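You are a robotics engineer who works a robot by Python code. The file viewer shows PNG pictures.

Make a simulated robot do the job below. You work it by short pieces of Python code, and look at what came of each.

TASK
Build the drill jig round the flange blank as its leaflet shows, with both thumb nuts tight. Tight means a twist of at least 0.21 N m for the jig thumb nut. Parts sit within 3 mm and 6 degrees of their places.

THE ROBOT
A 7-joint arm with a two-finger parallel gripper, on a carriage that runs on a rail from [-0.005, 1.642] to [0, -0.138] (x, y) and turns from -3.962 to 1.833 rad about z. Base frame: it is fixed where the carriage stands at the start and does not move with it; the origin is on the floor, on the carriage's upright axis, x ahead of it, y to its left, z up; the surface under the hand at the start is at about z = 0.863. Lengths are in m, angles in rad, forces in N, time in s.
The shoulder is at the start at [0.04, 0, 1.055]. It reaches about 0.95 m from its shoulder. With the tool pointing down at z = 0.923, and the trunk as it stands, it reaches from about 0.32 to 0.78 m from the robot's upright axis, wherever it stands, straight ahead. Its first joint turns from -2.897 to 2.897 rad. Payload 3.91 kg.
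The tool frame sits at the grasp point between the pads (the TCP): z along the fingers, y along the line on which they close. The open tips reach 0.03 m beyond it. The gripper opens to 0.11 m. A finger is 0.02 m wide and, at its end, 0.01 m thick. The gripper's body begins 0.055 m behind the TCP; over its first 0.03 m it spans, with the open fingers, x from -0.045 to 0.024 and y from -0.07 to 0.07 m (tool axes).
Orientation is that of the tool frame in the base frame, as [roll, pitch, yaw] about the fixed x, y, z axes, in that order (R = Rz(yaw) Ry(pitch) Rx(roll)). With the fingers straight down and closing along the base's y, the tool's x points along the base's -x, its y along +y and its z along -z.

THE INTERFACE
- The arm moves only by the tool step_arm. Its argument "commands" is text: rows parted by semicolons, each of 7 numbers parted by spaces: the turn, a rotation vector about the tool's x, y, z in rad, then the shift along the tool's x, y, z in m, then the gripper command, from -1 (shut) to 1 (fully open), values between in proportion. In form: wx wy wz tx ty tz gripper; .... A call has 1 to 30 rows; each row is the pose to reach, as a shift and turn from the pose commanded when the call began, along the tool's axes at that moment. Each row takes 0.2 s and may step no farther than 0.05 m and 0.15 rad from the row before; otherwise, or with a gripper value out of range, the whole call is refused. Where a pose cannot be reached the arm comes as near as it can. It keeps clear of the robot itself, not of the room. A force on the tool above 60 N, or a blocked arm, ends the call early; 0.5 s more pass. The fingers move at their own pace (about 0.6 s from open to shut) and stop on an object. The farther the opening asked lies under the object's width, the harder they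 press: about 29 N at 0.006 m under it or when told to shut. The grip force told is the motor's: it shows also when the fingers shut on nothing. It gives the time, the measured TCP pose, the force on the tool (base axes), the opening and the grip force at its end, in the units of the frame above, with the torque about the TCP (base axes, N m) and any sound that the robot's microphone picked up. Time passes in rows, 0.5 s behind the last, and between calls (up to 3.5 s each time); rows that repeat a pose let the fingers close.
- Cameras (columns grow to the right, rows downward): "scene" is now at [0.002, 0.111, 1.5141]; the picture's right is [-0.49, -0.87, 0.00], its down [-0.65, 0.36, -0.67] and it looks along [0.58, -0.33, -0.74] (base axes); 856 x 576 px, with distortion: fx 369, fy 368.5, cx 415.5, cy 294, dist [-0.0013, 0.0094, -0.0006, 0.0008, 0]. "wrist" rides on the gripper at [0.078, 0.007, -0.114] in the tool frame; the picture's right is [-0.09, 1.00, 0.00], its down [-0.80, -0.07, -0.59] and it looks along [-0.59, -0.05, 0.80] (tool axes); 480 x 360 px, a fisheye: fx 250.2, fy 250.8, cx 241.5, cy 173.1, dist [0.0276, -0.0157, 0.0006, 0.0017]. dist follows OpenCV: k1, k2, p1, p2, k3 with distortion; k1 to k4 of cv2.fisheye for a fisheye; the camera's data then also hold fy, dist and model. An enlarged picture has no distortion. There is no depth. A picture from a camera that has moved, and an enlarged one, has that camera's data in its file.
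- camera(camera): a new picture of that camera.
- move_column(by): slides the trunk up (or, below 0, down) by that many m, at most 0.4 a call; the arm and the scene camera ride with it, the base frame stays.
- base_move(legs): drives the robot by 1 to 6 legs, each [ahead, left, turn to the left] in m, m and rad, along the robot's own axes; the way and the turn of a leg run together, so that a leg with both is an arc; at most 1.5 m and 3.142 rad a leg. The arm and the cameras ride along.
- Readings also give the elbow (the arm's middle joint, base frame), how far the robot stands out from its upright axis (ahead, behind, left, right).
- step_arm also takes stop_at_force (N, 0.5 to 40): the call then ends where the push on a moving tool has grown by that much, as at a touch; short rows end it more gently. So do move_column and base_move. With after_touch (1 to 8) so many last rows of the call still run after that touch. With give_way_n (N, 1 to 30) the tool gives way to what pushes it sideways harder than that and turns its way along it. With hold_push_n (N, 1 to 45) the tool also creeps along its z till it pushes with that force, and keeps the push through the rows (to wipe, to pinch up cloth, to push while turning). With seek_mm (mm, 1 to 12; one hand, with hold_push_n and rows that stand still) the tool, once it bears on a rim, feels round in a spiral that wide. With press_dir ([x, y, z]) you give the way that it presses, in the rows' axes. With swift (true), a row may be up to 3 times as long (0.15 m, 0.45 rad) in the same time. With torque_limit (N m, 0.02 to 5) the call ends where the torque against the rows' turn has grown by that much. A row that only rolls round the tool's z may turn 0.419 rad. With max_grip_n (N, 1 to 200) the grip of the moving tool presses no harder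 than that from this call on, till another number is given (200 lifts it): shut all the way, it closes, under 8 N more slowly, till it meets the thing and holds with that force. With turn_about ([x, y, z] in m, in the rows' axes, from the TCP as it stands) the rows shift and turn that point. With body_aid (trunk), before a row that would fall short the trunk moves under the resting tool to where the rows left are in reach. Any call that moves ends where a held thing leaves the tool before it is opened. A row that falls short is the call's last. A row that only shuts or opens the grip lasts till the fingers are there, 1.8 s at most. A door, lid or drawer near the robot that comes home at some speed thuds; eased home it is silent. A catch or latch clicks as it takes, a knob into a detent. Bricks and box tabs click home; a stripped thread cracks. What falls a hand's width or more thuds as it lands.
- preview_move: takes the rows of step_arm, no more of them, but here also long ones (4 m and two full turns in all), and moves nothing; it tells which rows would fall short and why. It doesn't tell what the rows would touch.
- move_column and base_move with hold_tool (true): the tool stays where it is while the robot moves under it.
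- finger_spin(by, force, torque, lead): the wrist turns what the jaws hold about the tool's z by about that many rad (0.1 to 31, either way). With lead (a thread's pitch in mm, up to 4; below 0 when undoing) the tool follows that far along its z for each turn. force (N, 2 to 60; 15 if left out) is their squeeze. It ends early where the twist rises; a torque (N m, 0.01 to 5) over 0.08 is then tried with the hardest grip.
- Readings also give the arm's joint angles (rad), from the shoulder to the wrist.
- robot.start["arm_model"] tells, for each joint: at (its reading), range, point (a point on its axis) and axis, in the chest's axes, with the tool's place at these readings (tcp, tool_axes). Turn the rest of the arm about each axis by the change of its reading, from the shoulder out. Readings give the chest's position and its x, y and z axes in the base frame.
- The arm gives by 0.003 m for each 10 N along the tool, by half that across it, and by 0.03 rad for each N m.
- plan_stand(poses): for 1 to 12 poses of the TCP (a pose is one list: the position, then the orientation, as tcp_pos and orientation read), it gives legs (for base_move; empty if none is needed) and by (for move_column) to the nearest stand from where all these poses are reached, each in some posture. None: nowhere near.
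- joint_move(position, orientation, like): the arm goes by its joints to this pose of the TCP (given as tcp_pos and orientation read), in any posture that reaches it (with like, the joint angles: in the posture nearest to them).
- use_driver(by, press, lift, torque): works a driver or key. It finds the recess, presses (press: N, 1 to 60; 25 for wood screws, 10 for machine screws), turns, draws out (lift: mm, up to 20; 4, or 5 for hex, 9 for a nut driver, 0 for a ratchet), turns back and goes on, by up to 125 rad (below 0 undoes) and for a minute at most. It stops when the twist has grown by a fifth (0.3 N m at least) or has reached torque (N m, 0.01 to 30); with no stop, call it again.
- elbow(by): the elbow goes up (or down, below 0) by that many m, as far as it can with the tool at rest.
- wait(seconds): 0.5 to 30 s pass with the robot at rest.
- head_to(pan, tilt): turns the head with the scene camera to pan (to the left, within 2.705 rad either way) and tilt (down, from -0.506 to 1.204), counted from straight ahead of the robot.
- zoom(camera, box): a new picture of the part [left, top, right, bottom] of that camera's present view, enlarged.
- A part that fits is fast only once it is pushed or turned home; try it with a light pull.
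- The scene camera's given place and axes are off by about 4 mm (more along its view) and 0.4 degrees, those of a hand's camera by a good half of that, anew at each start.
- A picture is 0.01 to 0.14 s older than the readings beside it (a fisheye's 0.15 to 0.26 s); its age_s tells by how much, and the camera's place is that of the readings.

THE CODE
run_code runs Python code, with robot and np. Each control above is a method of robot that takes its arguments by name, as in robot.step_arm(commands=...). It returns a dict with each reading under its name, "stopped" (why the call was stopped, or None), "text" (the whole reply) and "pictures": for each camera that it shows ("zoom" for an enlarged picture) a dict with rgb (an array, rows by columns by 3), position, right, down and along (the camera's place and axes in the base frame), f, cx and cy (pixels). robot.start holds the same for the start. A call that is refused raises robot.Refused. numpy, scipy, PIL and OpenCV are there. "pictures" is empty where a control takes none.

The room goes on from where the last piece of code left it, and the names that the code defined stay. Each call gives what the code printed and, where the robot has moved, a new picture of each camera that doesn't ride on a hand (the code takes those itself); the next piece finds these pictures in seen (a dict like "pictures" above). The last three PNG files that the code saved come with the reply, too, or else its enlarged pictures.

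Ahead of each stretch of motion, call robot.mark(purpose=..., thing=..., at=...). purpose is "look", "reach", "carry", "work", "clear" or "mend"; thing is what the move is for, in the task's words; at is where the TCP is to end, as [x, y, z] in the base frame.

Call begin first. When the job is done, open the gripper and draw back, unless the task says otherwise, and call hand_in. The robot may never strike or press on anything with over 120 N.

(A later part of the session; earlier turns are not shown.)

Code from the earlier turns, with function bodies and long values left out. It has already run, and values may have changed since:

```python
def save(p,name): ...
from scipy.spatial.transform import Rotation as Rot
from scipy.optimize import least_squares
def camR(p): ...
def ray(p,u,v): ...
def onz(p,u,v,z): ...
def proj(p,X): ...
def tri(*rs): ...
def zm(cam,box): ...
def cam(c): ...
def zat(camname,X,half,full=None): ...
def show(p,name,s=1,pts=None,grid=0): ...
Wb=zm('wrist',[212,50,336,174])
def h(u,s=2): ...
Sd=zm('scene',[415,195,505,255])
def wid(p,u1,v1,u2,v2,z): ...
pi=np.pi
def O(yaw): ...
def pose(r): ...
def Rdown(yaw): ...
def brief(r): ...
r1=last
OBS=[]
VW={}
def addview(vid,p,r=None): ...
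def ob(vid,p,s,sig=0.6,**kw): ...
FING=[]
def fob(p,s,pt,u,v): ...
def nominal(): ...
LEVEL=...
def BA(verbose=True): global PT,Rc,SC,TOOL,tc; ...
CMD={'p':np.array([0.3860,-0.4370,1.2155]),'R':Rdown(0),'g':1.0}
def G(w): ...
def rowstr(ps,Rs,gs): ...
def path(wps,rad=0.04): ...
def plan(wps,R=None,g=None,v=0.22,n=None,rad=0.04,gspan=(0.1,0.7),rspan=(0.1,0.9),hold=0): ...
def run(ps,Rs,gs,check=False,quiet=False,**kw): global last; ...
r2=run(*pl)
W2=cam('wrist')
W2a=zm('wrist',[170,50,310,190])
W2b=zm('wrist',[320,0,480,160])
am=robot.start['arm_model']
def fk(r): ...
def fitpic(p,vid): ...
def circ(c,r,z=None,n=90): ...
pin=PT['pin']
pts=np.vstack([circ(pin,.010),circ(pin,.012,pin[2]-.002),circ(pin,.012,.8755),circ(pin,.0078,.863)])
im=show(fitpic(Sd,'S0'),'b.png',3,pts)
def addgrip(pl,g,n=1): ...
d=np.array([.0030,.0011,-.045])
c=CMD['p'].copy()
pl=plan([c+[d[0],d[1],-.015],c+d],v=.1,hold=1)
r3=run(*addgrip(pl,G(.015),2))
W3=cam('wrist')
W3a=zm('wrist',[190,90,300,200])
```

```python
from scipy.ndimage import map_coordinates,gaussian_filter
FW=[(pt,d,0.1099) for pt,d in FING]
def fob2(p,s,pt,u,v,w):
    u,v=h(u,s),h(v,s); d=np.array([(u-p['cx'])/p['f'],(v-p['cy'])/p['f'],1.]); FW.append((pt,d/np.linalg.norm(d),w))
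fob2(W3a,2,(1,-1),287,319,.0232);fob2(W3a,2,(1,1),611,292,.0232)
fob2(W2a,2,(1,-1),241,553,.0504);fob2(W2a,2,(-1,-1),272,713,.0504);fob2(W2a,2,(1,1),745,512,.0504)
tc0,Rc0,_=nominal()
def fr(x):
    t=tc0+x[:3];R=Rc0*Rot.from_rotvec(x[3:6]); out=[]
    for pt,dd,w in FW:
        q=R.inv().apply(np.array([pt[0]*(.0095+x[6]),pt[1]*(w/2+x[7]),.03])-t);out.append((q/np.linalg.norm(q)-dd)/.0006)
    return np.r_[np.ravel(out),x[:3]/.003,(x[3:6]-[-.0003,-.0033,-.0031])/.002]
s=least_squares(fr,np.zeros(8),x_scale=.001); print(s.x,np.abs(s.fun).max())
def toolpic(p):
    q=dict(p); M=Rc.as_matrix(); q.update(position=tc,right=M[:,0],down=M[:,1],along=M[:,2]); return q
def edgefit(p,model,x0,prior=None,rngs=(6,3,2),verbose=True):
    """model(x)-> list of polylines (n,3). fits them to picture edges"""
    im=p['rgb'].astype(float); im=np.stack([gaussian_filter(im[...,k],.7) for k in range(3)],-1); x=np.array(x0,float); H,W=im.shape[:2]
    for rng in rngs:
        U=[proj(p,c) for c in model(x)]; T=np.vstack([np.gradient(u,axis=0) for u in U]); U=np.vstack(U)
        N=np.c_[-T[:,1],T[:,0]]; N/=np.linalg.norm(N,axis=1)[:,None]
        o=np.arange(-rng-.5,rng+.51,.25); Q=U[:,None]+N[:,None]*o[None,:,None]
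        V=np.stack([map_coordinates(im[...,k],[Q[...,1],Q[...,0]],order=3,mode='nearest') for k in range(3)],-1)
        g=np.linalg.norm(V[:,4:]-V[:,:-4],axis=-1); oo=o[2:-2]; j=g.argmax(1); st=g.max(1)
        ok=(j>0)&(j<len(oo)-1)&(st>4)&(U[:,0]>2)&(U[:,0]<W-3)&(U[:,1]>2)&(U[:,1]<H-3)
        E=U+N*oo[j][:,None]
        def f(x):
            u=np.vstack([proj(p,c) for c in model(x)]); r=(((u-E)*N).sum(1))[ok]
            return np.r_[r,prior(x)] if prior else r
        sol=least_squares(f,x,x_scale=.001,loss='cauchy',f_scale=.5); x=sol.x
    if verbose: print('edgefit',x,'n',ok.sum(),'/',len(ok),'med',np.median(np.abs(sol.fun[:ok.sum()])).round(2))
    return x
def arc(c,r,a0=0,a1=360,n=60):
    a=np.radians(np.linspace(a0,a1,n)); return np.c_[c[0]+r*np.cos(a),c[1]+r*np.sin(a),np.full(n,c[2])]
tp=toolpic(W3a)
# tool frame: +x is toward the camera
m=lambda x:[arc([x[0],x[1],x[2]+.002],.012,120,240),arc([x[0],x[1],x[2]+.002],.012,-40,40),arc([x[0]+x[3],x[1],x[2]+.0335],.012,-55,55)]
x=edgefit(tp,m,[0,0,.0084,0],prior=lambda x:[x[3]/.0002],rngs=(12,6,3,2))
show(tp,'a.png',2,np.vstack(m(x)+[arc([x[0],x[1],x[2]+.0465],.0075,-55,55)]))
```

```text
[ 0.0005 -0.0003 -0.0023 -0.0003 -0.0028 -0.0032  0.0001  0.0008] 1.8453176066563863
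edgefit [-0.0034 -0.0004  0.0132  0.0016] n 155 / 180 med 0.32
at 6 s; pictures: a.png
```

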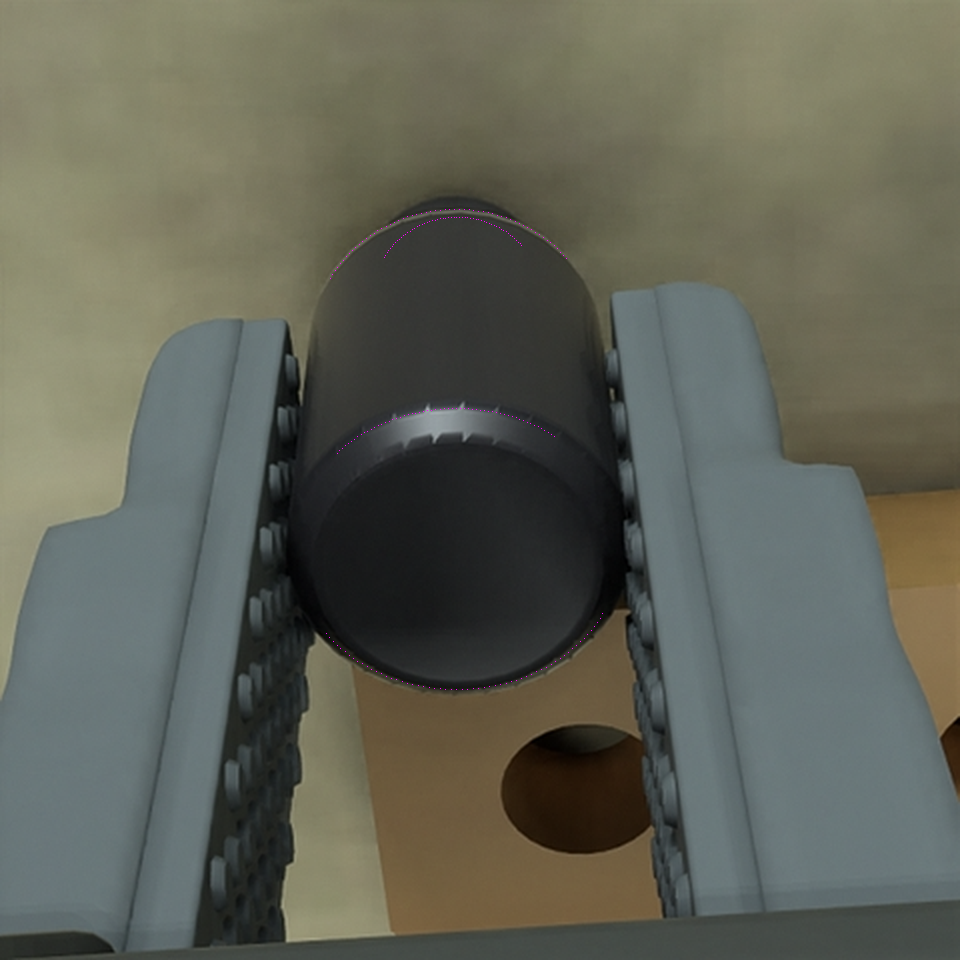

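```python
DIST=[]
def BA(verbose=True,show_pts=True):
    global PT,tc,Rc,TOOL,SC
    tc0,Rc0,_=nominal()
    cnt={}
    for o in OBS: cnt.setdefault(o[1],set()).add(o[0])
    names=[k for k in cnt if len(cnt[k])>1]; obs=[o for o in OBS if o[1] in names]
    vids=list(VW); ni={k:i for i,k in enumerate(names)}; vi={k:i for i,k in enumerate(vids)}
    X0=np.array([tri(*[(VW[o[0]]['pos'],VW[o[0]]['R'].apply(o[2])) for o in obs if o[1]==k])[0] for k in names])
    nv=len(vids)
    ov=np.array([vi[o[0]] for o in obs]);on=np.array([ni[o[1]] for o in obs]);od=np.array([o[2] for o in obs]);osig=np.array([o[3] for o in obs])
    isw=np.array([VW[k]['type']=='w' for k in vids])
    P0=np.array([VW[k]['tp'] if VW[k]['type']=='w' else VW[k]['pos'] for k in vids]); R0=Rot.from_quat([(VW[k]['tR'] if VW[k]['type']=='w' else VW[k]['R']).as_quat() for k in vids])
    CP=np.array([VW[k]['pos'] for k in vids]); CR=Rot.from_quat([VW[k]['R'].as_quat() for k in vids])
    fpt=np.array([f[0] for f in FW]);fd=np.array([f[1] for f in FW]);fw=np.array([f[2] for f in FW])
    def unpack(x):
        w=x[:6];s=x[6:12];fg=x[12:15];d=x[15:15+6*nv].reshape(nv,6);X=X0+x[15+6*nv:].reshape(-1,3)
        tc=tc0+w[:3];Rc=Rc0*Rot.from_rotvec(w[3:])
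        tp=P0+d[:,:3];tR=Rot.from_rotvec(d[:,3:])*R0;M=tR.as_matrix()
        cp=np.where(isw[:,None],tp+M@tc,tp+M@s[:3]); cR=np.where(isw[:,None,None],M@Rc.as_matrix(),M@Rot.from_rotvec(s[3:]).as_matrix())
        return w,s,fg,d,X,tc,Rc,cp,cR,tp,tR
    def res(x):
        w,s,fg,d,X,tc,Rc,cp,cR,tp,tR=unpack(x)
        c=np.einsum('ni,nij->nj',X[on]-cp[ov],cR[ov]);c/=np.linalg.norm(c,axis=1)[:,None]
        R=[((c-od)/osig[:,None]).ravel(),w[:3]/.002,w[3:]/.004,s[:3]/.004,s[3:]/.007]
        R+=[(d[:,:3]/.0008).ravel(),(d[isw,3:]/.002).ravel(),(d[~isw,3:]/.001).ravel(),((tp+tR.apply(tc0)-CP)[isw]/.0008).ravel(),((tR*Rc0*CR.inv()).as_rotvec()[isw]/.002).ravel()]
        q=Rc.inv().apply(np.c_[fpt[:,0]*(.0095+fg[0]),fpt[:,1]*(fw/2+.0008+fg[1]),np.full(len(fw),.03+fg[2])]-tc)
        R.append(((q/np.linalg.norm(q,axis=1)[:,None]-fd)/.0008).ravel())
        R.append(fg/[.001,.001,.0003])
        R.append([(X[ni[a],2]-X[ni[b],2])/.0002 for a,b in LEVEL if a in ni and b in ni])
        return np.concatenate(R)
    sol=least_squares(res,np.zeros(15+6*nv+3*len(names)),x_scale=.001,loss='soft_l1',f_scale=2.)
    w,s,fg,d,X,tc,Rc,cp,cR,tp,tR=unpack(sol.x); PT=dict(zip(names,X)); SC=s
    TOOL={k:(tp[i],tR[i]) for i,k in enumerate(vids) if isw[i]}
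    for i,k in enumerate(vids): VW[k]['fit']=(cp[i],Rot.from_matrix(cR[i]))
    if verbose:
        rr=sol.fun[:3*len(obs)].reshape(-1,3); e=np.linalg.norm(rr,axis=1)
        print('rms',np.sqrt((e**2).mean()),'worst',[(obs[i][0],obs[i][1],float(round(e[i],1))) for i in np.argsort(-e)[:4]])
        print('wrist',w,'scene',s,'fg',fg,'studs',np.linalg.norm(PT['studL']-PT['studR']))
        for i,k in list(enumerate(vids))[-4:]: print(k,d[i])
        if show_pts: print({k:np.round(PT[k],4).tolist() for k in names})
addview('W3',W3,r3)
ob('W3',W3a,2,2,pin=(457.5,562),r1=(581,788))
BA()
print(TOOL['W3'][0],TOOL['W3'][1].inv().apply(PT['pin']-TOOL['W3'][0]))
tp=toolpic(W3a); zt=TOOL['W3'][0][2]-PT['pin'][2]
m=lambda x:[arc([x[0],x[1],zt+.002],x[2],120,240),arc([x[0],x[1],zt+.002],x[2],-40,40),arc([x[0],x[1],zt+x[3]],x[2],-55,55)]
x=edgefit(tp,m,[0,0,.012,.034],rngs=(12,6,3,2))
show(tp,'a.png',2,np.vstack(m(x)+[arc([x[0],x[1],zt+.046],.008,-55,55)]))
```

```text
rms 0.5701780176288204 worst [('W3', 'pin', 2.3), ('W3', 'r1', 2.1), ('W2', 'r1', 1.2), ('W0', 'pin', 1.2)]
wrist [ 0.0007 -0.0004 -0.0024 -0.0013 -0.0031 -0.0031] scene [ 0.0019  0.0024 -0.0036  0.0041 -0.0035  0.0012] fg [ 0.0001 -0.      0.0001] studs 0.15164427607955758
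W0 [ 0.0009  0.0003  0.0005 -0.0002 -0.0002  0.0006]
W1 [-0.0004 -0.0004  0.0002 -0.0006  0.0002 -0.0008]
W2 [-0.0005  0.0003 -0.0004  0.0004 -0.0008  0.    ]
W3 [ 0.0002 -0.0003 -0.0004 -0.0002  0.0007  0.0002]
{'hole': [0.475, -0.2506, 0.8782], 'studL': [0.4751, -0.1749, 0.9369], 'studR': [0.4756, -0.3266, 0.9369], 'dowel': [0.4461, -0.251, 0.8909], 'b1': [0.5111, -0.1566, 0.8791], 'b2': [0.4391, -0.157, 0.8791], 'b3': [0.5117, -0.3446, 0.8791], 'yel': [0.5437, -0.2518, 0.8856], 'nut1': [0.601, -0.2472, 0.8786], 'b4': [0.4398, -0.3447, 0.8791], 'blue': [0.5955, -0.3863, 0.8856], 'flhub': [0.4479, 0.04, 0.8867], 'flhole': [0.4196, 0.0417, 0.8722], 'pl1': [0.5471, 0.1002, 0.874], 'pla': [0.5617, 0.0476, 0.874], 'plb': [0.5895, 0.0658, 0.8741], 'plc': [0.6046, 0.0126, 0.874], 'pl2': [0.6304, -0.0267, 0.874], 'pin': [0.6561, -0.4744, 0.9086], 'r1': [0.7015, -0.4653, 0.8772], 'r2': [0.7015, -0.425, 0.8772], 'r3': [0.7013, -0.3851, 0.8772], 'r4': [0.7006, -0.3398, 0.8777], 'red': [0.4678, -0.5238, 0.8856], 'nut2': [0.4706, -0.4698, 0.8786], 'sp2': [0.5269, -0.4295, 0.8997], 'sp1': [0.7042, -0.1608, 0.8997]}
[ 0.6573 -0.4737  0.9153] [ 0.0012 -0.0007  0.0067]
edgefit [ 0.0004 -0.0002  0.0116  0.0361] n 156 / 180 med 0.33
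at 6 s; pictures: a.png
```

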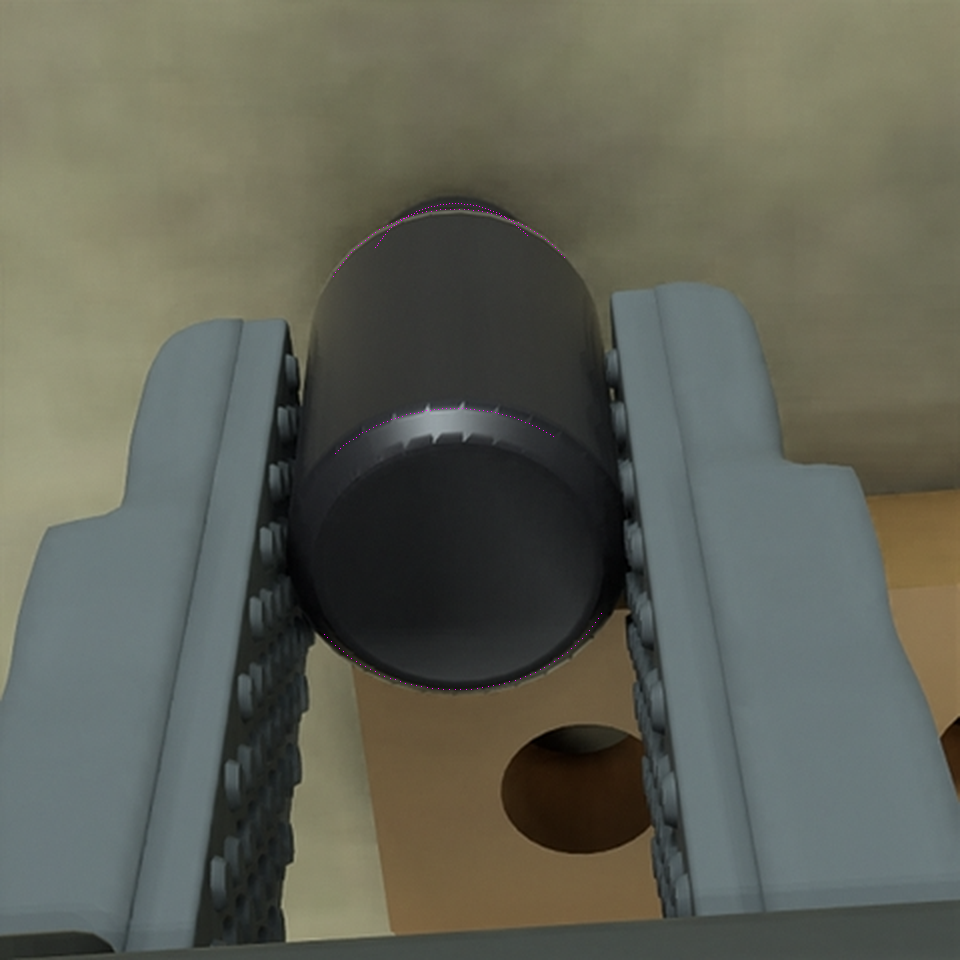

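```python
OBS[:]=[o for o in OBS if not(o[0]=='W3' and o[1]=='pin')]
hole=PT['hole'].copy(); c=CMD['p'].copy()
tgt=np.array([hole[0]+.0006,hole[1],hole[2]+.0532+.008])
off=np.array([.0006,-.0011,.0003])  # actual - commanded
robot.mark(purpose='carry',thing='locating pin',at=[tgt[0],tgt[1],tgt[2]-.021])
t=tgt-off
pl=plan([[c[0],c[1],.995],[t[0],t[1],.995],t],rad=.05,hold=1)
r4=run(*pl)
W4=cam('wrist'); show(W4,'a.png',2); W4a=zm('wrist',[190,60,300,170]); show(W4a,'b.png',2)
S4=cam('scene'); S4a=zat('scene',hole+[0,0,.015],30,S4); show(S4a,'c.png'); print(fk(r4)[0],W4['position'])
```

```text
{'t': 9.6, 'tcp_pos': [0.4742, -0.2484, 0.9397], 'orientation': [-3.139, 0.002, 3.141], 'ft_force': [-0.3, -0.7, -1.1], 'moment': [-0.01, 0.0, -0.02], 'width': 0.0232, 'finger_force': 28.6, 'stopped': None}
  > joints allow a turn about the tool's z of: [4.189, -3.665]
  meas-cmd mm [-0.8325  1.1373  0.5962] rot mrad [-2.5932 -1.9992 -0.5952]
[ 0.4754 -0.2487  0.9398] [ 0.3981 -0.2421  1.0538]
at 10 s; pictures: scene, a.png, b.png, c.png
```

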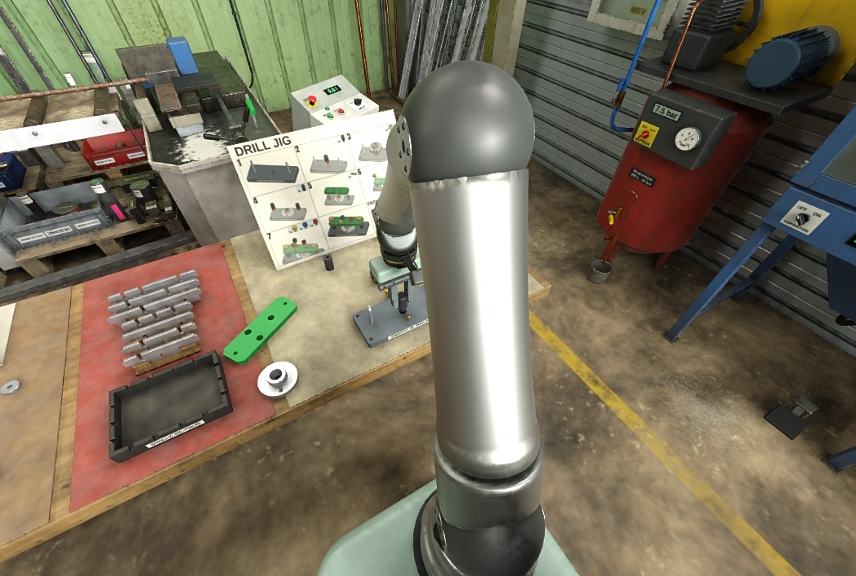

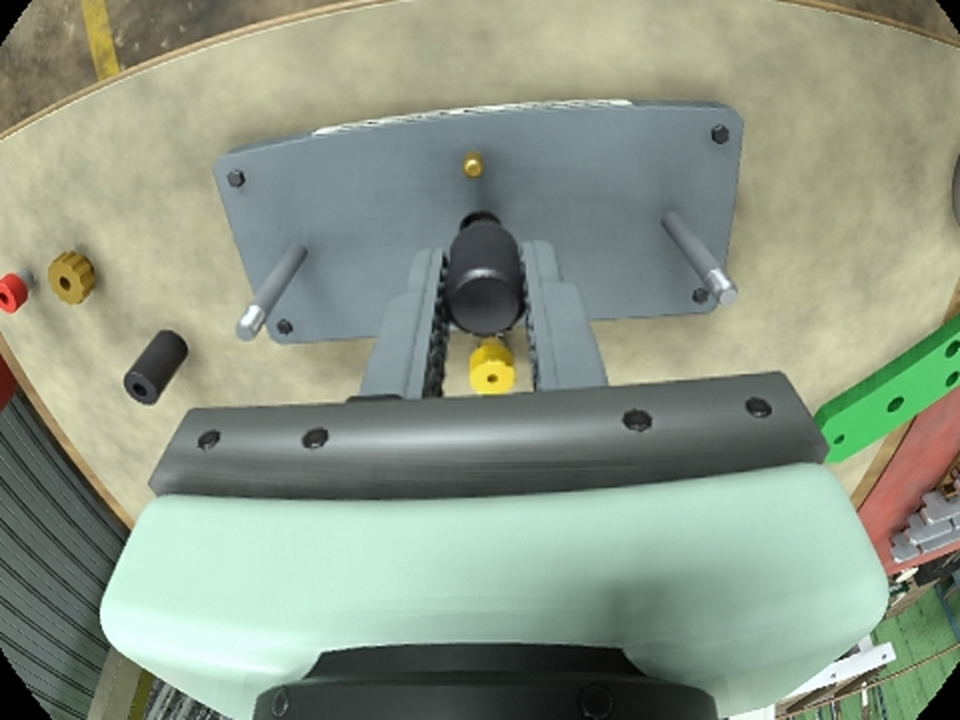

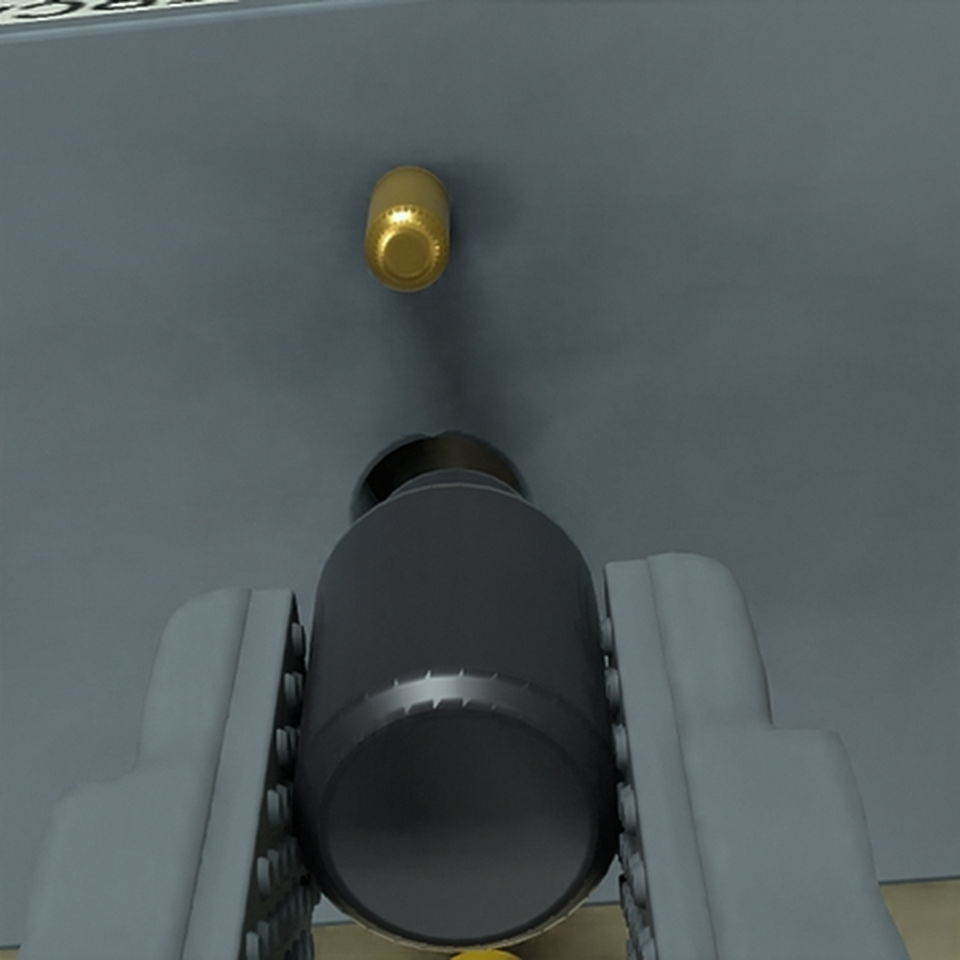

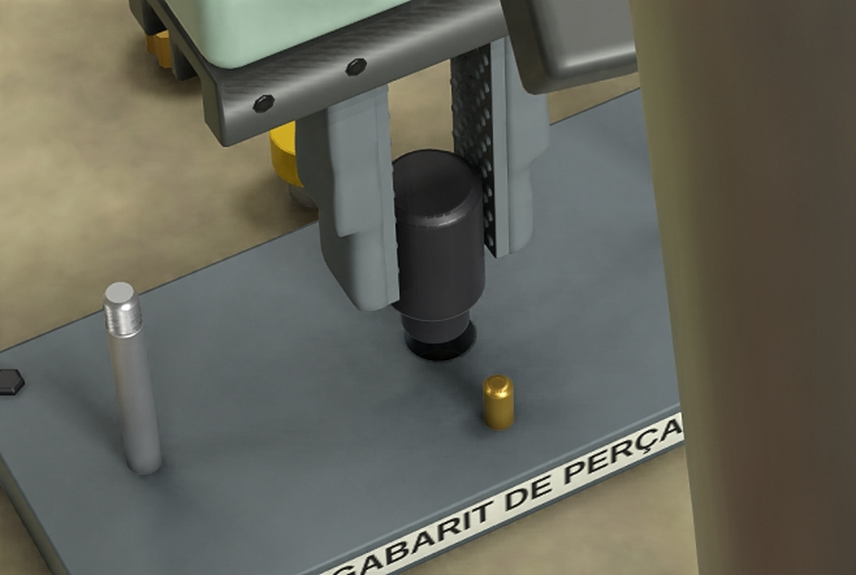

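```python
W4b=zm('wrist',[90,70,200,180]); show(W4b,'a.png',2)
W4c=zm('wrist',[280,50,390,160]); show(W4c,'b.png',2)
```

```text
at 10 s; pictures: a.png, b.png
```

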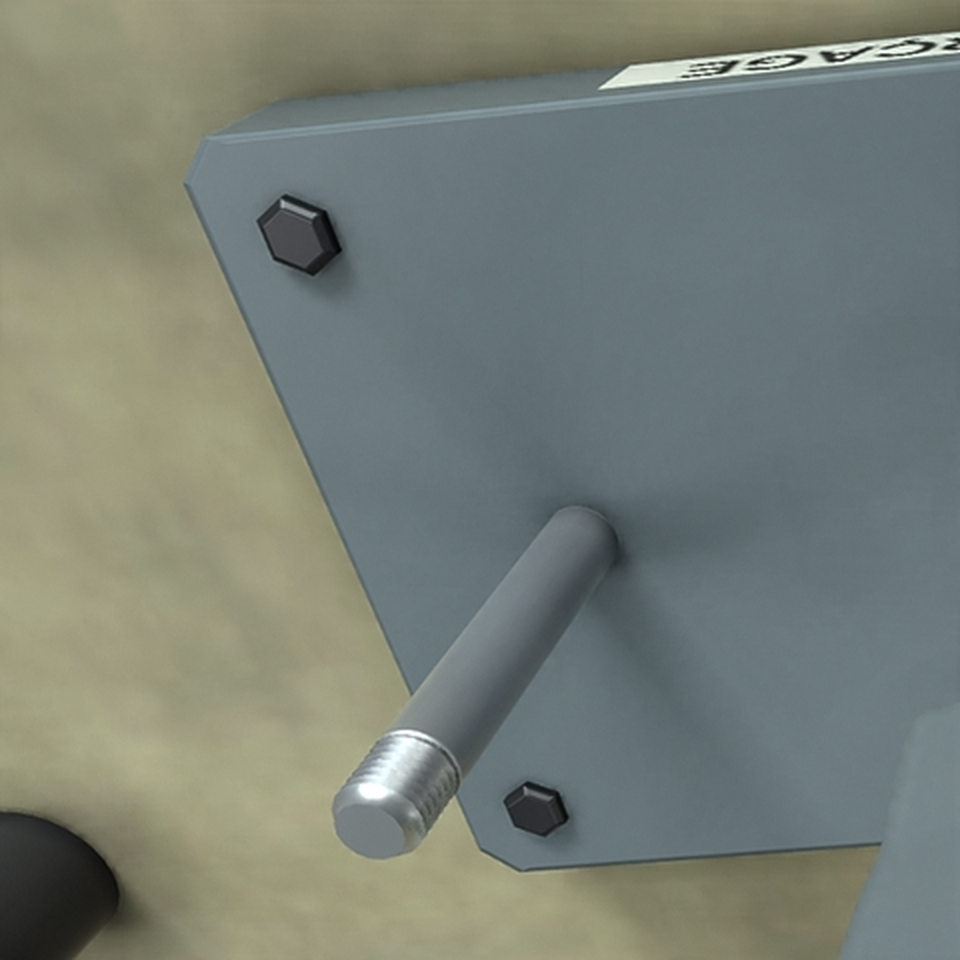

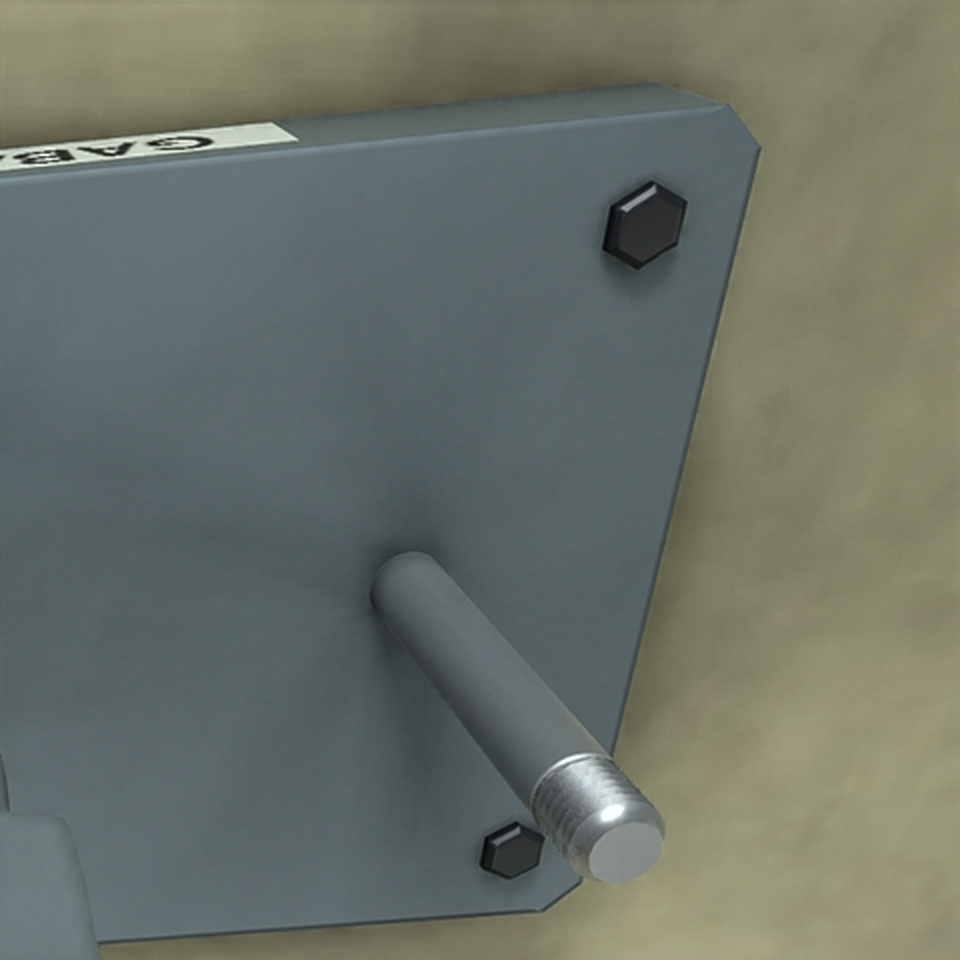

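```python
addview('W4',W4,r4)
ob('W4',W4b,2,1,b4=(295,238),b3=(533,811),studR=(369,833))
ob('W4',W4c,2,1,b2=(650,227),b1=(515,853),studL=(625,852))
ob('W4',W4a,2,1,dowel=(406,254))
BA()
def intool(vid,X): return TOOL[vid][1].inv().apply(np.array(X)-TOOL[vid][0])
print('tool',TOOL['W4'][0],TOOL['W4'][1].as_euler('xyz'))
hl=intool('W4',PT['hole']); print('hole in tool',hl, 'mid studs',intool('W4',(PT['studL']+PT['studR'])/2))
tp=toolpic(W4a)
m=lambda x:[arc([x[0],x[1],hl[2]],x[2],-75,65)]
xh=edgefit(tp,m,[hl[0],hl[1],.0083],prior=lambda x:[(x[2]-.0083)/.0001])
ms=lambda x:[arc([x[0],x[1],.0525],.008,-40,40)]
xs=edgefit(tp,ms,[.0008,-.0002])
show(tp,'a.png',2,np.vstack(m(xh)+ms(xs)))
q=fitpic(S4a,'S1'); T=TOOL['W4']
pts=np.vstack([circ(PT['hole'],.0083)]+[T[0]+T[1].apply(arc([.0008,-.0002,z],r)) for z,r in[(.0525,.008),(.0415,.0118),(.0087,.0118)]])
im=show(q,'b.png',3,pts); im.crop((1050,400,1650,1350)).save('b.png')
```

```text
rms 0.5013202979867291 worst [('W0', 'dowel', 1.5), ('W0', 'pin', 1.3), ('W1', 'dowel', 1.1), ('S0', 'studR', 1.0)]
wrist [ 0.0008 -0.     -0.0023 -0.0013 -0.0037 -0.0032] scene [ 0.0013  0.0042 -0.004   0.0051 -0.003   0.0012] fg [ 0.0001 -0.      0.    ] studs 0.15195254815584366
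W1 [-0.0007 -0.0004  0.0001 -0.0007  0.0005 -0.0007]
W2 [-0.0003 -0.0001 -0.0008  0.0001 -0.0009  0.0002]
W3 [ 0.      0.0002 -0.0006 -0.0002  0.0008 -0.0001]
W4 [ 0.0005 -0.0004  0.0012  0.     -0.0006  0.0001]
{'hole': [0.4751, -0.2505, 0.8768], 'studL': [0.4751, -0.1747, 0.9355], 'studR': [0.4757, -0.3266, 0.9355], 'dowel': [0.4463, -0.2508, 0.8894], 'b1': [0.5111, -0.1564, 0.8778], 'b2': [0.4391, -0.1567, 0.8778], 'b3': [0.5117, -0.3447, 0.8778], 'yel': [0.5437, -0.2517, 0.8844], 'nut1': [0.6012, -0.2471, 0.8773], 'b4': [0.4398, -0.3449, 0.8778], 'blue': [0.5957, -0.3865, 0.8844], 'flhub': [0.4479, 0.0406, 0.8854], 'flhole': [0.4194, 0.0423, 0.8709], 'pl1': [0.5471, 0.1008, 0.8727], 'pla': [0.5617, 0.0481, 0.8727], 'plb': [0.5896, 0.0663, 0.8728], 'plc': [0.6048, 0.0131, 0.8727], 'pl2': [0.6306, -0.0263, 0.8727], 'pin': [0.6567, -0.475, 0.9072], 'r1': [0.702, -0.4656, 0.8762], 'r2': [0.7018, -0.4253, 0.8762], 'r3': [0.7016, -0.3853, 0.8762], 'r4': [0.7011, -0.3399, 0.8766], 'red': [0.4678, -0.5244, 0.8844], 'nut2': [0.4706, -0.4702, 0.8773], 'sp2': [0.527, -0.4298, 0.8986], 'sp1': [0.7045, -0.1606, 0.8986]}
tool [ 0.4747 -0.2488  0.9409] [-3.139   0.0026  3.1411]
hole in tool [-0.0002 -0.0016  0.064 ] mid studs [-0.0007 -0.0019  0.0054]
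edgefit [-0.0007 -0.0013  0.0087] n 52 / 60 med 0.27
edgefit [ 0.0014 -0.0002] n 60 / 60 med 0.02
at 10 s; pictures: a.png, b.png
```

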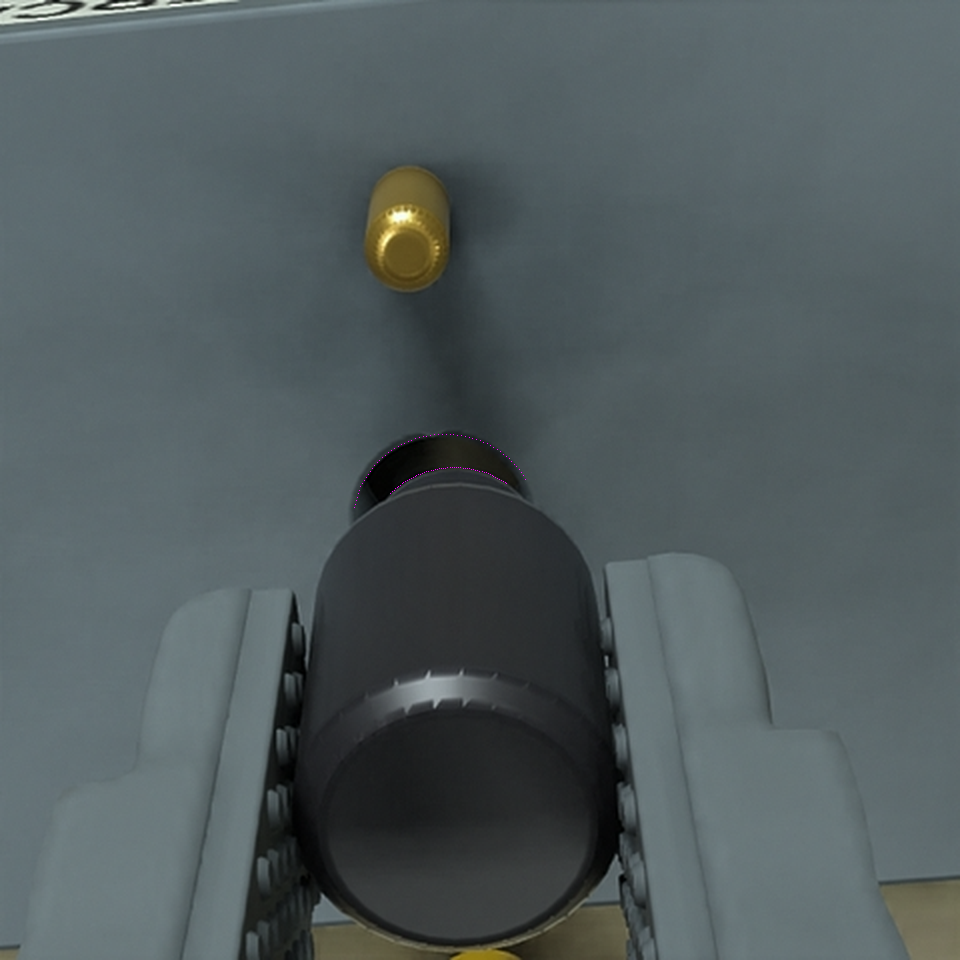

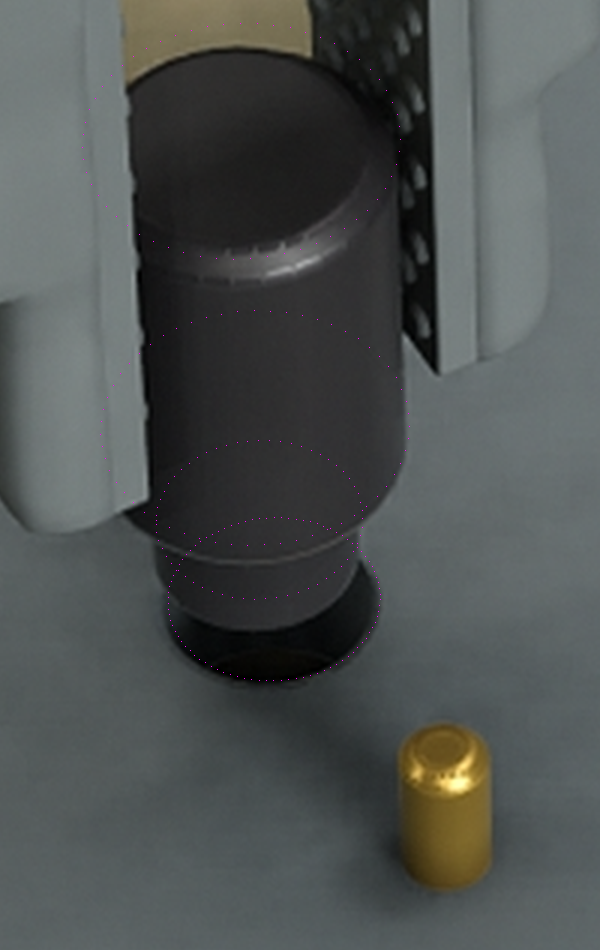

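```python
S4b=zat('scene',hole+[0,0,.015],19,S4)
q=fitpic(S4b,'S1'); T=TOOL['W4']
fp=np.array([[.0096,s*(.0116+.0008),z] for s in(1,-1) for z in np.linspace(.03,0,16)])
show(q,'a.png',1.5,np.vstack([T[0]+T[1].apply(fp),PT['dowel'][None],circ(PT['hole'],.0085)]))
print({k:v for k,v in S4b.items() if k!='rgb'}); print(W3a['f'],W4a['f'],W4b['f'],W4c['f'],Wb['f'])
for nm,pp in(('W3a',W3a),):
    tp=toolpic(pp)
    for zt_ in (.0067,.009,.011):
        a=onz(tp,h(288),h(545),zt_+.002); b=onz(tp,h(626),h(530),zt_+.002); c1=onz(tp,h(455),h(404),zt_+.002); c2=onz(tp,h(463),h(696),zt_+.002)
        print(zt_,np.linalg.norm(a-b),np.linalg.norm(c1-c2),(c1+c2)/2)
```

```text
{'position': array([ 0.0031, -0.0203,  1.5141]), 'right': array([-0.4891, -0.8722,  0.0001]), 'down': array([-0.6475,  0.363 , -0.67  ]), 'along': array([ 0.5844, -0.3277, -0.7423]), 'f': 5567.9, 'cx': 631.7, 'cy': 105.8, 'age_s': 0.047}
1038.7 1003.3 850.7 828.3 853.8
0.0067 0.02370279353048329 0.024058991270981 [0.0003 0.0001 0.0087]
0.009 0.024138829605819548 0.024501579952220458 [-0.0011 -0.0001  0.011 ]
0.011 0.024517991410459777 0.02488643967503739 [-0.0023 -0.0002  0.013 ]
at 10 s; pictures: a.png
```

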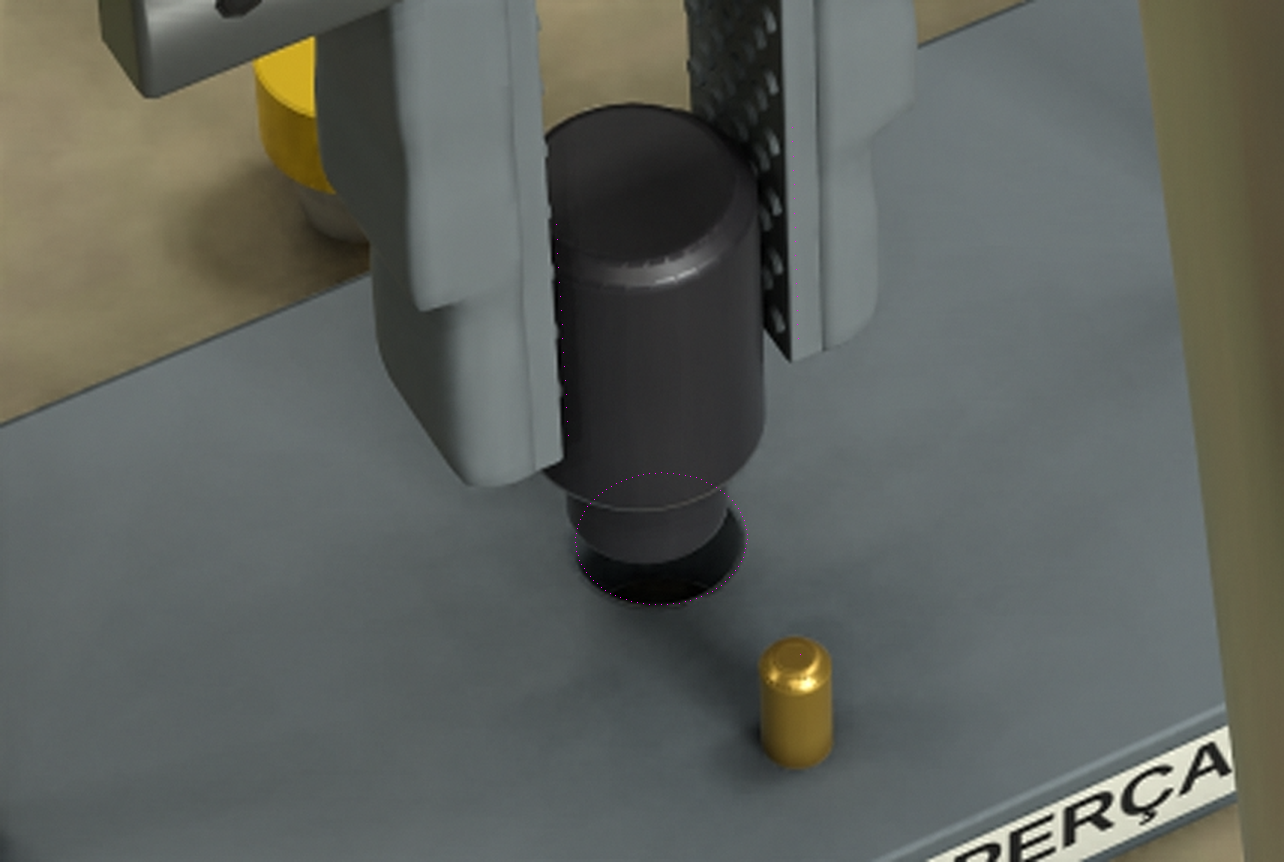

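```python
TOB=[] # scene sightings of finger corners: (scene view, wrist view, (sx,sy), width, ray, sig)
def tob(sv,wv,p,s,pt,w,u,v,sig=1.5):
    u,v=h(u,s),h(v,s); d=np.array([(u-p['cx'])/p['f'],(v-p['cy'])/p['f'],1.]); TOB.append((sv,wv,pt,w,d/np.linalg.norm(d),sig/p['f']))
addview('S4',S4)
ob('S4',S4a,1,1,studL=(119.5,292),dowel=(498,382))
ob('S4',S4b,1.5,1.5,dowel=(795,654),hole=(659,539))
tob('S4','W4',S4b,1.5,(1,-1),.0232,791,361);tob('S4','W4',S4b,1.5,(1,1),.0232,563,459)
FS=np.zeros(4)
def BA(verbose=True,show_pts=True,fsig=.01):
    global PT,tc,Rc,TOOL,SC,FS
    tc0,Rc0,_=nominal()
    cnt={}
    for o in OBS: cnt.setdefault(o[1],set()).add(o[0])
    names=[k for k in cnt if len(cnt[k])>1]; obs=[o for o in OBS if o[1] in names]
    vids=list(VW); ni={k:i for i,k in enumerate(names)}; vi={k:i for i,k in enumerate(vids)}
    X0=np.array([PT[k] if k in PT else tri(*[(VW[o[0]]['pos'],VW[o[0]]['R'].apply(o[2])) for o in obs if o[1]==k])[0] for k in names])
    nv=len(vids)
    ov=np.array([vi[o[0]] for o in obs]);on=np.array([ni[o[1]] for o in obs]);od=np.array([o[2] for o in obs]);osig=np.array([o[3] for o in obs])
    isw=np.array([VW[k]['type']=='w' for k in vids])
    P0=np.array([VW[k]['tp'] if VW[k]['type']=='w' else VW[k]['pos'] for k in vids]); R0=Rot.from_quat([(VW[k]['tR'] if VW[k]['type']=='w' else VW[k]['R']).as_quat() for k in vids])
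    CP=np.array([VW[k]['pos'] for k in vids]); CR=Rot.from_quat([VW[k]['R'].as_quat() for k in vids])
    fpt=np.array([f[0] for f in FW]);fd=np.array([f[1] for f in FW]);fw=np.array([f[2] for f in FW])
    def nz(c,k):
        c=c*np.c_[1+k,1+k,np.ones(len(c))]; return c/np.linalg.norm(c,axis=1)[:,None]
    def unpack(x):
        w=x[:6];s=x[6:12];fg=x[12:15];fs=x[15:17];d=x[17:17+6*nv].reshape(nv,6);X=X0+x[17+6*nv:].reshape(-1,3)
        tc=tc0+w[:3];Rc=Rc0*Rot.from_rotvec(w[3:])
        tp=P0+d[:,:3];tR=Rot.from_rotvec(d[:,3:])*R0;M=tR.as_matrix()
        cp=np.where(isw[:,None],tp+M@tc,tp+M@s[:3]); cR=np.where(isw[:,None,None],M@Rc.as_matrix(),M@Rot.from_rotvec(s[3:]).as_matrix())
        return w,s,fg,fs,d,X,tc,Rc,cp,cR,tp,tR
    def res(x):
        w,s,fg,fs,d,X,tc,Rc,cp,cR,tp,tR=unpack(x)
        c=nz(np.einsum('ni,nij->nj',X[on]-cp[ov],cR[ov]),np.where(isw[ov],fs[0],fs[1]))
        R=[((c-od)/osig[:,None]).ravel(),w[:3]/.002,w[3:]/.006,s[:3]/.004,s[3:]/.007,fs/fsig]
        R+=[(d[:,:3]/.0008).ravel(),(d[isw,3:]/.002).ravel(),(d[~isw,3:]/.001).ravel(),((tp+tR.apply(tc0)-CP)[isw]/.0008).ravel(),((tR*Rc0*CR.inv()).as_rotvec()[isw]/.002).ravel()]
        q=Rc.inv().apply(np.c_[fpt[:,0]*(.0095+fg[0]),fpt[:,1]*(fw/2+.0008+fg[1]),np.full(len(fw),.03+fg[2])]-tc)
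        R.append(((nz(q,np.full(len(q),fs[0]))-fd)/.0008).ravel())
        R.append(fg/[.001,.001,.0003])
        for sv,wv,pt,wd,dd,sg in TOB:
            Y=tp[vi[wv]]+tR[vi[wv]].apply([pt[0]*(.0095+fg[0]),pt[1]*(wd/2+.0008+fg[1]),.03+fg[2]])
            R.append((nz(((Y-cp[vi[sv]])@cR[vi[sv]])[None],fs[1:2])[0]-dd)/sg)
        R.append([(X[ni[a],2]-X[ni[b],2])/.0002 for a,b in LEVEL if a in ni and b in ni])
        return np.concatenate(R)
    sol=least_squares(res,np.zeros(17+6*nv+3*len(names)),x_scale=.001,loss='soft_l1',f_scale=2.)
    w,s,fg,FS,d,X,tc,Rc,cp,cR,tp,tR=unpack(sol.x); PT=dict(zip(names,X)); SC=s
    TOOL={k:(tp[i],tR[i]) for i,k in enumerate(vids) if isw[i]}
    for i,k in enumerate(vids): VW[k]['fit']=(cp[i],Rot.from_matrix(cR[i]))
    if verbose:
        rr=sol.fun[:3*len(obs)].reshape(-1,3); e=np.linalg.norm(rr,axis=1)
        print('cost',sol.cost,'rms',np.sqrt((e**2).mean()),'worst',[(obs[i][0],obs[i][1],float(round(e[i],1))) for i in np.argsort(-e)[:4]])
        print('wrist',w,'scene',s,'fg',fg,'fs',FS,'studs',np.linalg.norm(PT['studL']-PT['studR']))
        for i,k in list(enumerate(vids))[-6:]: print(k,d[i])
        if show_pts: print({k:np.round(PT[k],4).tolist() for k in names})
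BA(fsig=1e-5,show_pts=False)
print('hole in tool',intool('W4',PT['hole']))
BA()
print('hole in tool',intool('W4',PT['hole']),'pin in tool',intool('W3',PT['pin']))
```

```text
cost 47.1485088470577 rms 0.6224324947073278 worst [('W4', 'studL', 2.0), ('W1', 'dowel', 1.7), ('W0', 'dowel', 1.7), ('S4', 'studL', 1.4)]
wrist [ 0.0011  0.0001 -0.0029 -0.0014 -0.0044 -0.0034] scene [ 0.0019  0.0033 -0.003   0.0051 -0.0031  0.0009] fg [0.0002 0.0001 0.0001] fs [ 0. -0.] studs 0.15143907307510113
W0 [ 0.0008  0.0005  0.     -0.0001 -0.      0.0007]
W1 [-0.0006 -0.0002 -0.     -0.0006  0.0004 -0.0007]
W2 [-0.0006  0.     -0.0005  0.0004 -0.0006  0.0004]
W3 [ 0.      0.0003 -0.0006 -0.0002  0.0008 -0.0001]
W4 [ 0.0005 -0.0007  0.0012 -0.0004 -0.0008 -0.    ]
S4 [-0.      0.      0.0002 -0.0001 -0.      0.0003]
hole in tool [ 0.0004 -0.0017  0.0622]
cost 46.54690830817981 rms 0.6229517898550634 worst [('W4', 'studL', 2.0), ('W1', 'dowel', 1.7), ('W0', 'dowel', 1.6), ('S4', 'studL', 1.4)]
wrist [ 0.0014  0.0001 -0.0032 -0.0018 -0.0044 -0.0033] scene [ 0.0023  0.0028 -0.0012  0.0048 -0.0034  0.0009] fg [0.0002 0.0001 0.0001] fs [ 0.0027 -0.0009] studs 0.15123438606507938
W0 [ 0.0006  0.0004  0.0001 -0.0002  0.      0.0006]
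W1 [-0.0007 -0.0001  0.0001 -0.0005  0.0005 -0.0006]
W2 [-0.0006  0.0001 -0.0007  0.0005 -0.0007  0.0004]
W3 [ 0.      0.0004 -0.0006 -0.0001  0.0008 -0.0001]
W4 [ 0.0007 -0.0009  0.0012 -0.0005 -0.0009 -0.0001]
S4 [-0.      0.0001  0.0002 -0.0001 -0.      0.0003]
{'hole': [0.4747, -0.2512, 0.8788], 'studL': [0.4747, -0.1755, 0.937], 'studR': [0.4753, -0.3268, 0.937], 'dowel': [0.4459, -0.2513, 0.8917], 'b1': [0.5107, -0.1574, 0.8793], 'b2': [0.4389, -0.1577, 0.8793], 'b3': [0.5113, -0.3449, 0.8793], 'yel': [0.5433, -0.2523, 0.8859], 'nut1': [0.6006, -0.2477, 0.8788], 'b4': [0.4396, -0.345, 0.8793], 'blue': [0.5951, -0.3866, 0.8858], 'flhub': [0.4477, 0.0388, 0.8869], 'flhole': [0.4194, 0.0405, 0.8725], 'pl1': [0.5468, 0.0988, 0.8741], 'pla': [0.5613, 0.0464, 0.8741], 'plb': [0.5891, 0.0645, 0.8741], 'plc': [0.6043, 0.0115, 0.8741], 'pl2': [0.63, -0.0278, 0.8741], 'pin': [0.6559, -0.4748, 0.9086], 'r1': [0.701, -0.4654, 0.8776], 'r2': [0.7009, -0.4253, 0.8776], 'r3': [0.7007, -0.3854, 0.8776], 'r4': [0.7002, -0.3402, 0.878], 'red': [0.4676, -0.524, 0.8859], 'nut2': [0.4704, -0.47, 0.8788], 'sp2': [0.5266, -0.4297, 0.8999], 'sp1': [0.7035, -0.1615, 0.8999]}
hole in tool [ 0.0004 -0.0017  0.0621] pin in tool [ 0.0013 -0.0017  0.0065]
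at 10 s; pictures: none, as the robot has not moved
```

```python
c=CMD['p'].copy(); d=np.array([0.0002,-.0012,0])
ps=[c+d*.7+[0,0,-.002],c+d+[0,0,-.005]]+[c+d+[0,0,-z] for z in np.arange(.008,.0241,.004)]
r5=run(ps,[CMD['R']]*len(ps),[CMD['g']]*len(ps),stop_at_force=8)
W5=cam('wrist'); W5a=zm('wrist',[190,60,300,170]); show(W5a,'b.png',2)
S5=cam('scene'); S5a=zat('scene',hole+[0,0,.015],22,S5); show(S5a,'c.png'); print(fk(r5)[0],W5['position'])
```

```text
{'t': 11.1, 'tcp_pos': [0.4752, -0.2504, 0.931], 'orientation': [-3.139, 0.002, 3.141], 'ft_force': [0.1, -0.2, 0.3], 'moment': [0.03, 0.02, 0.01], 'width': 0.0232, 'finger_force': 28.9, 'stopped': "stopped in row 5: the force on the tool changed by as much as was asked; the commanded pose now lies on the row's line, as far along as the tool got"}
  > joints allow a turn about the tool's z of: [4.189, -3.665]
  > stopped in row 5: the force on the tool changed by as much as was asked; the commanded pose now lies on the row's line, as far along as the tool got
  meas-cmd mm [-0.0325  0.3373 15.8962] rot mrad [-2.5932 -1.9992 -0.5952]
[ 0.4747 -0.2503  0.9313] [ 0.3983 -0.2428  1.0456]
at 11 s; pictures: scene, b.png, c.png
```

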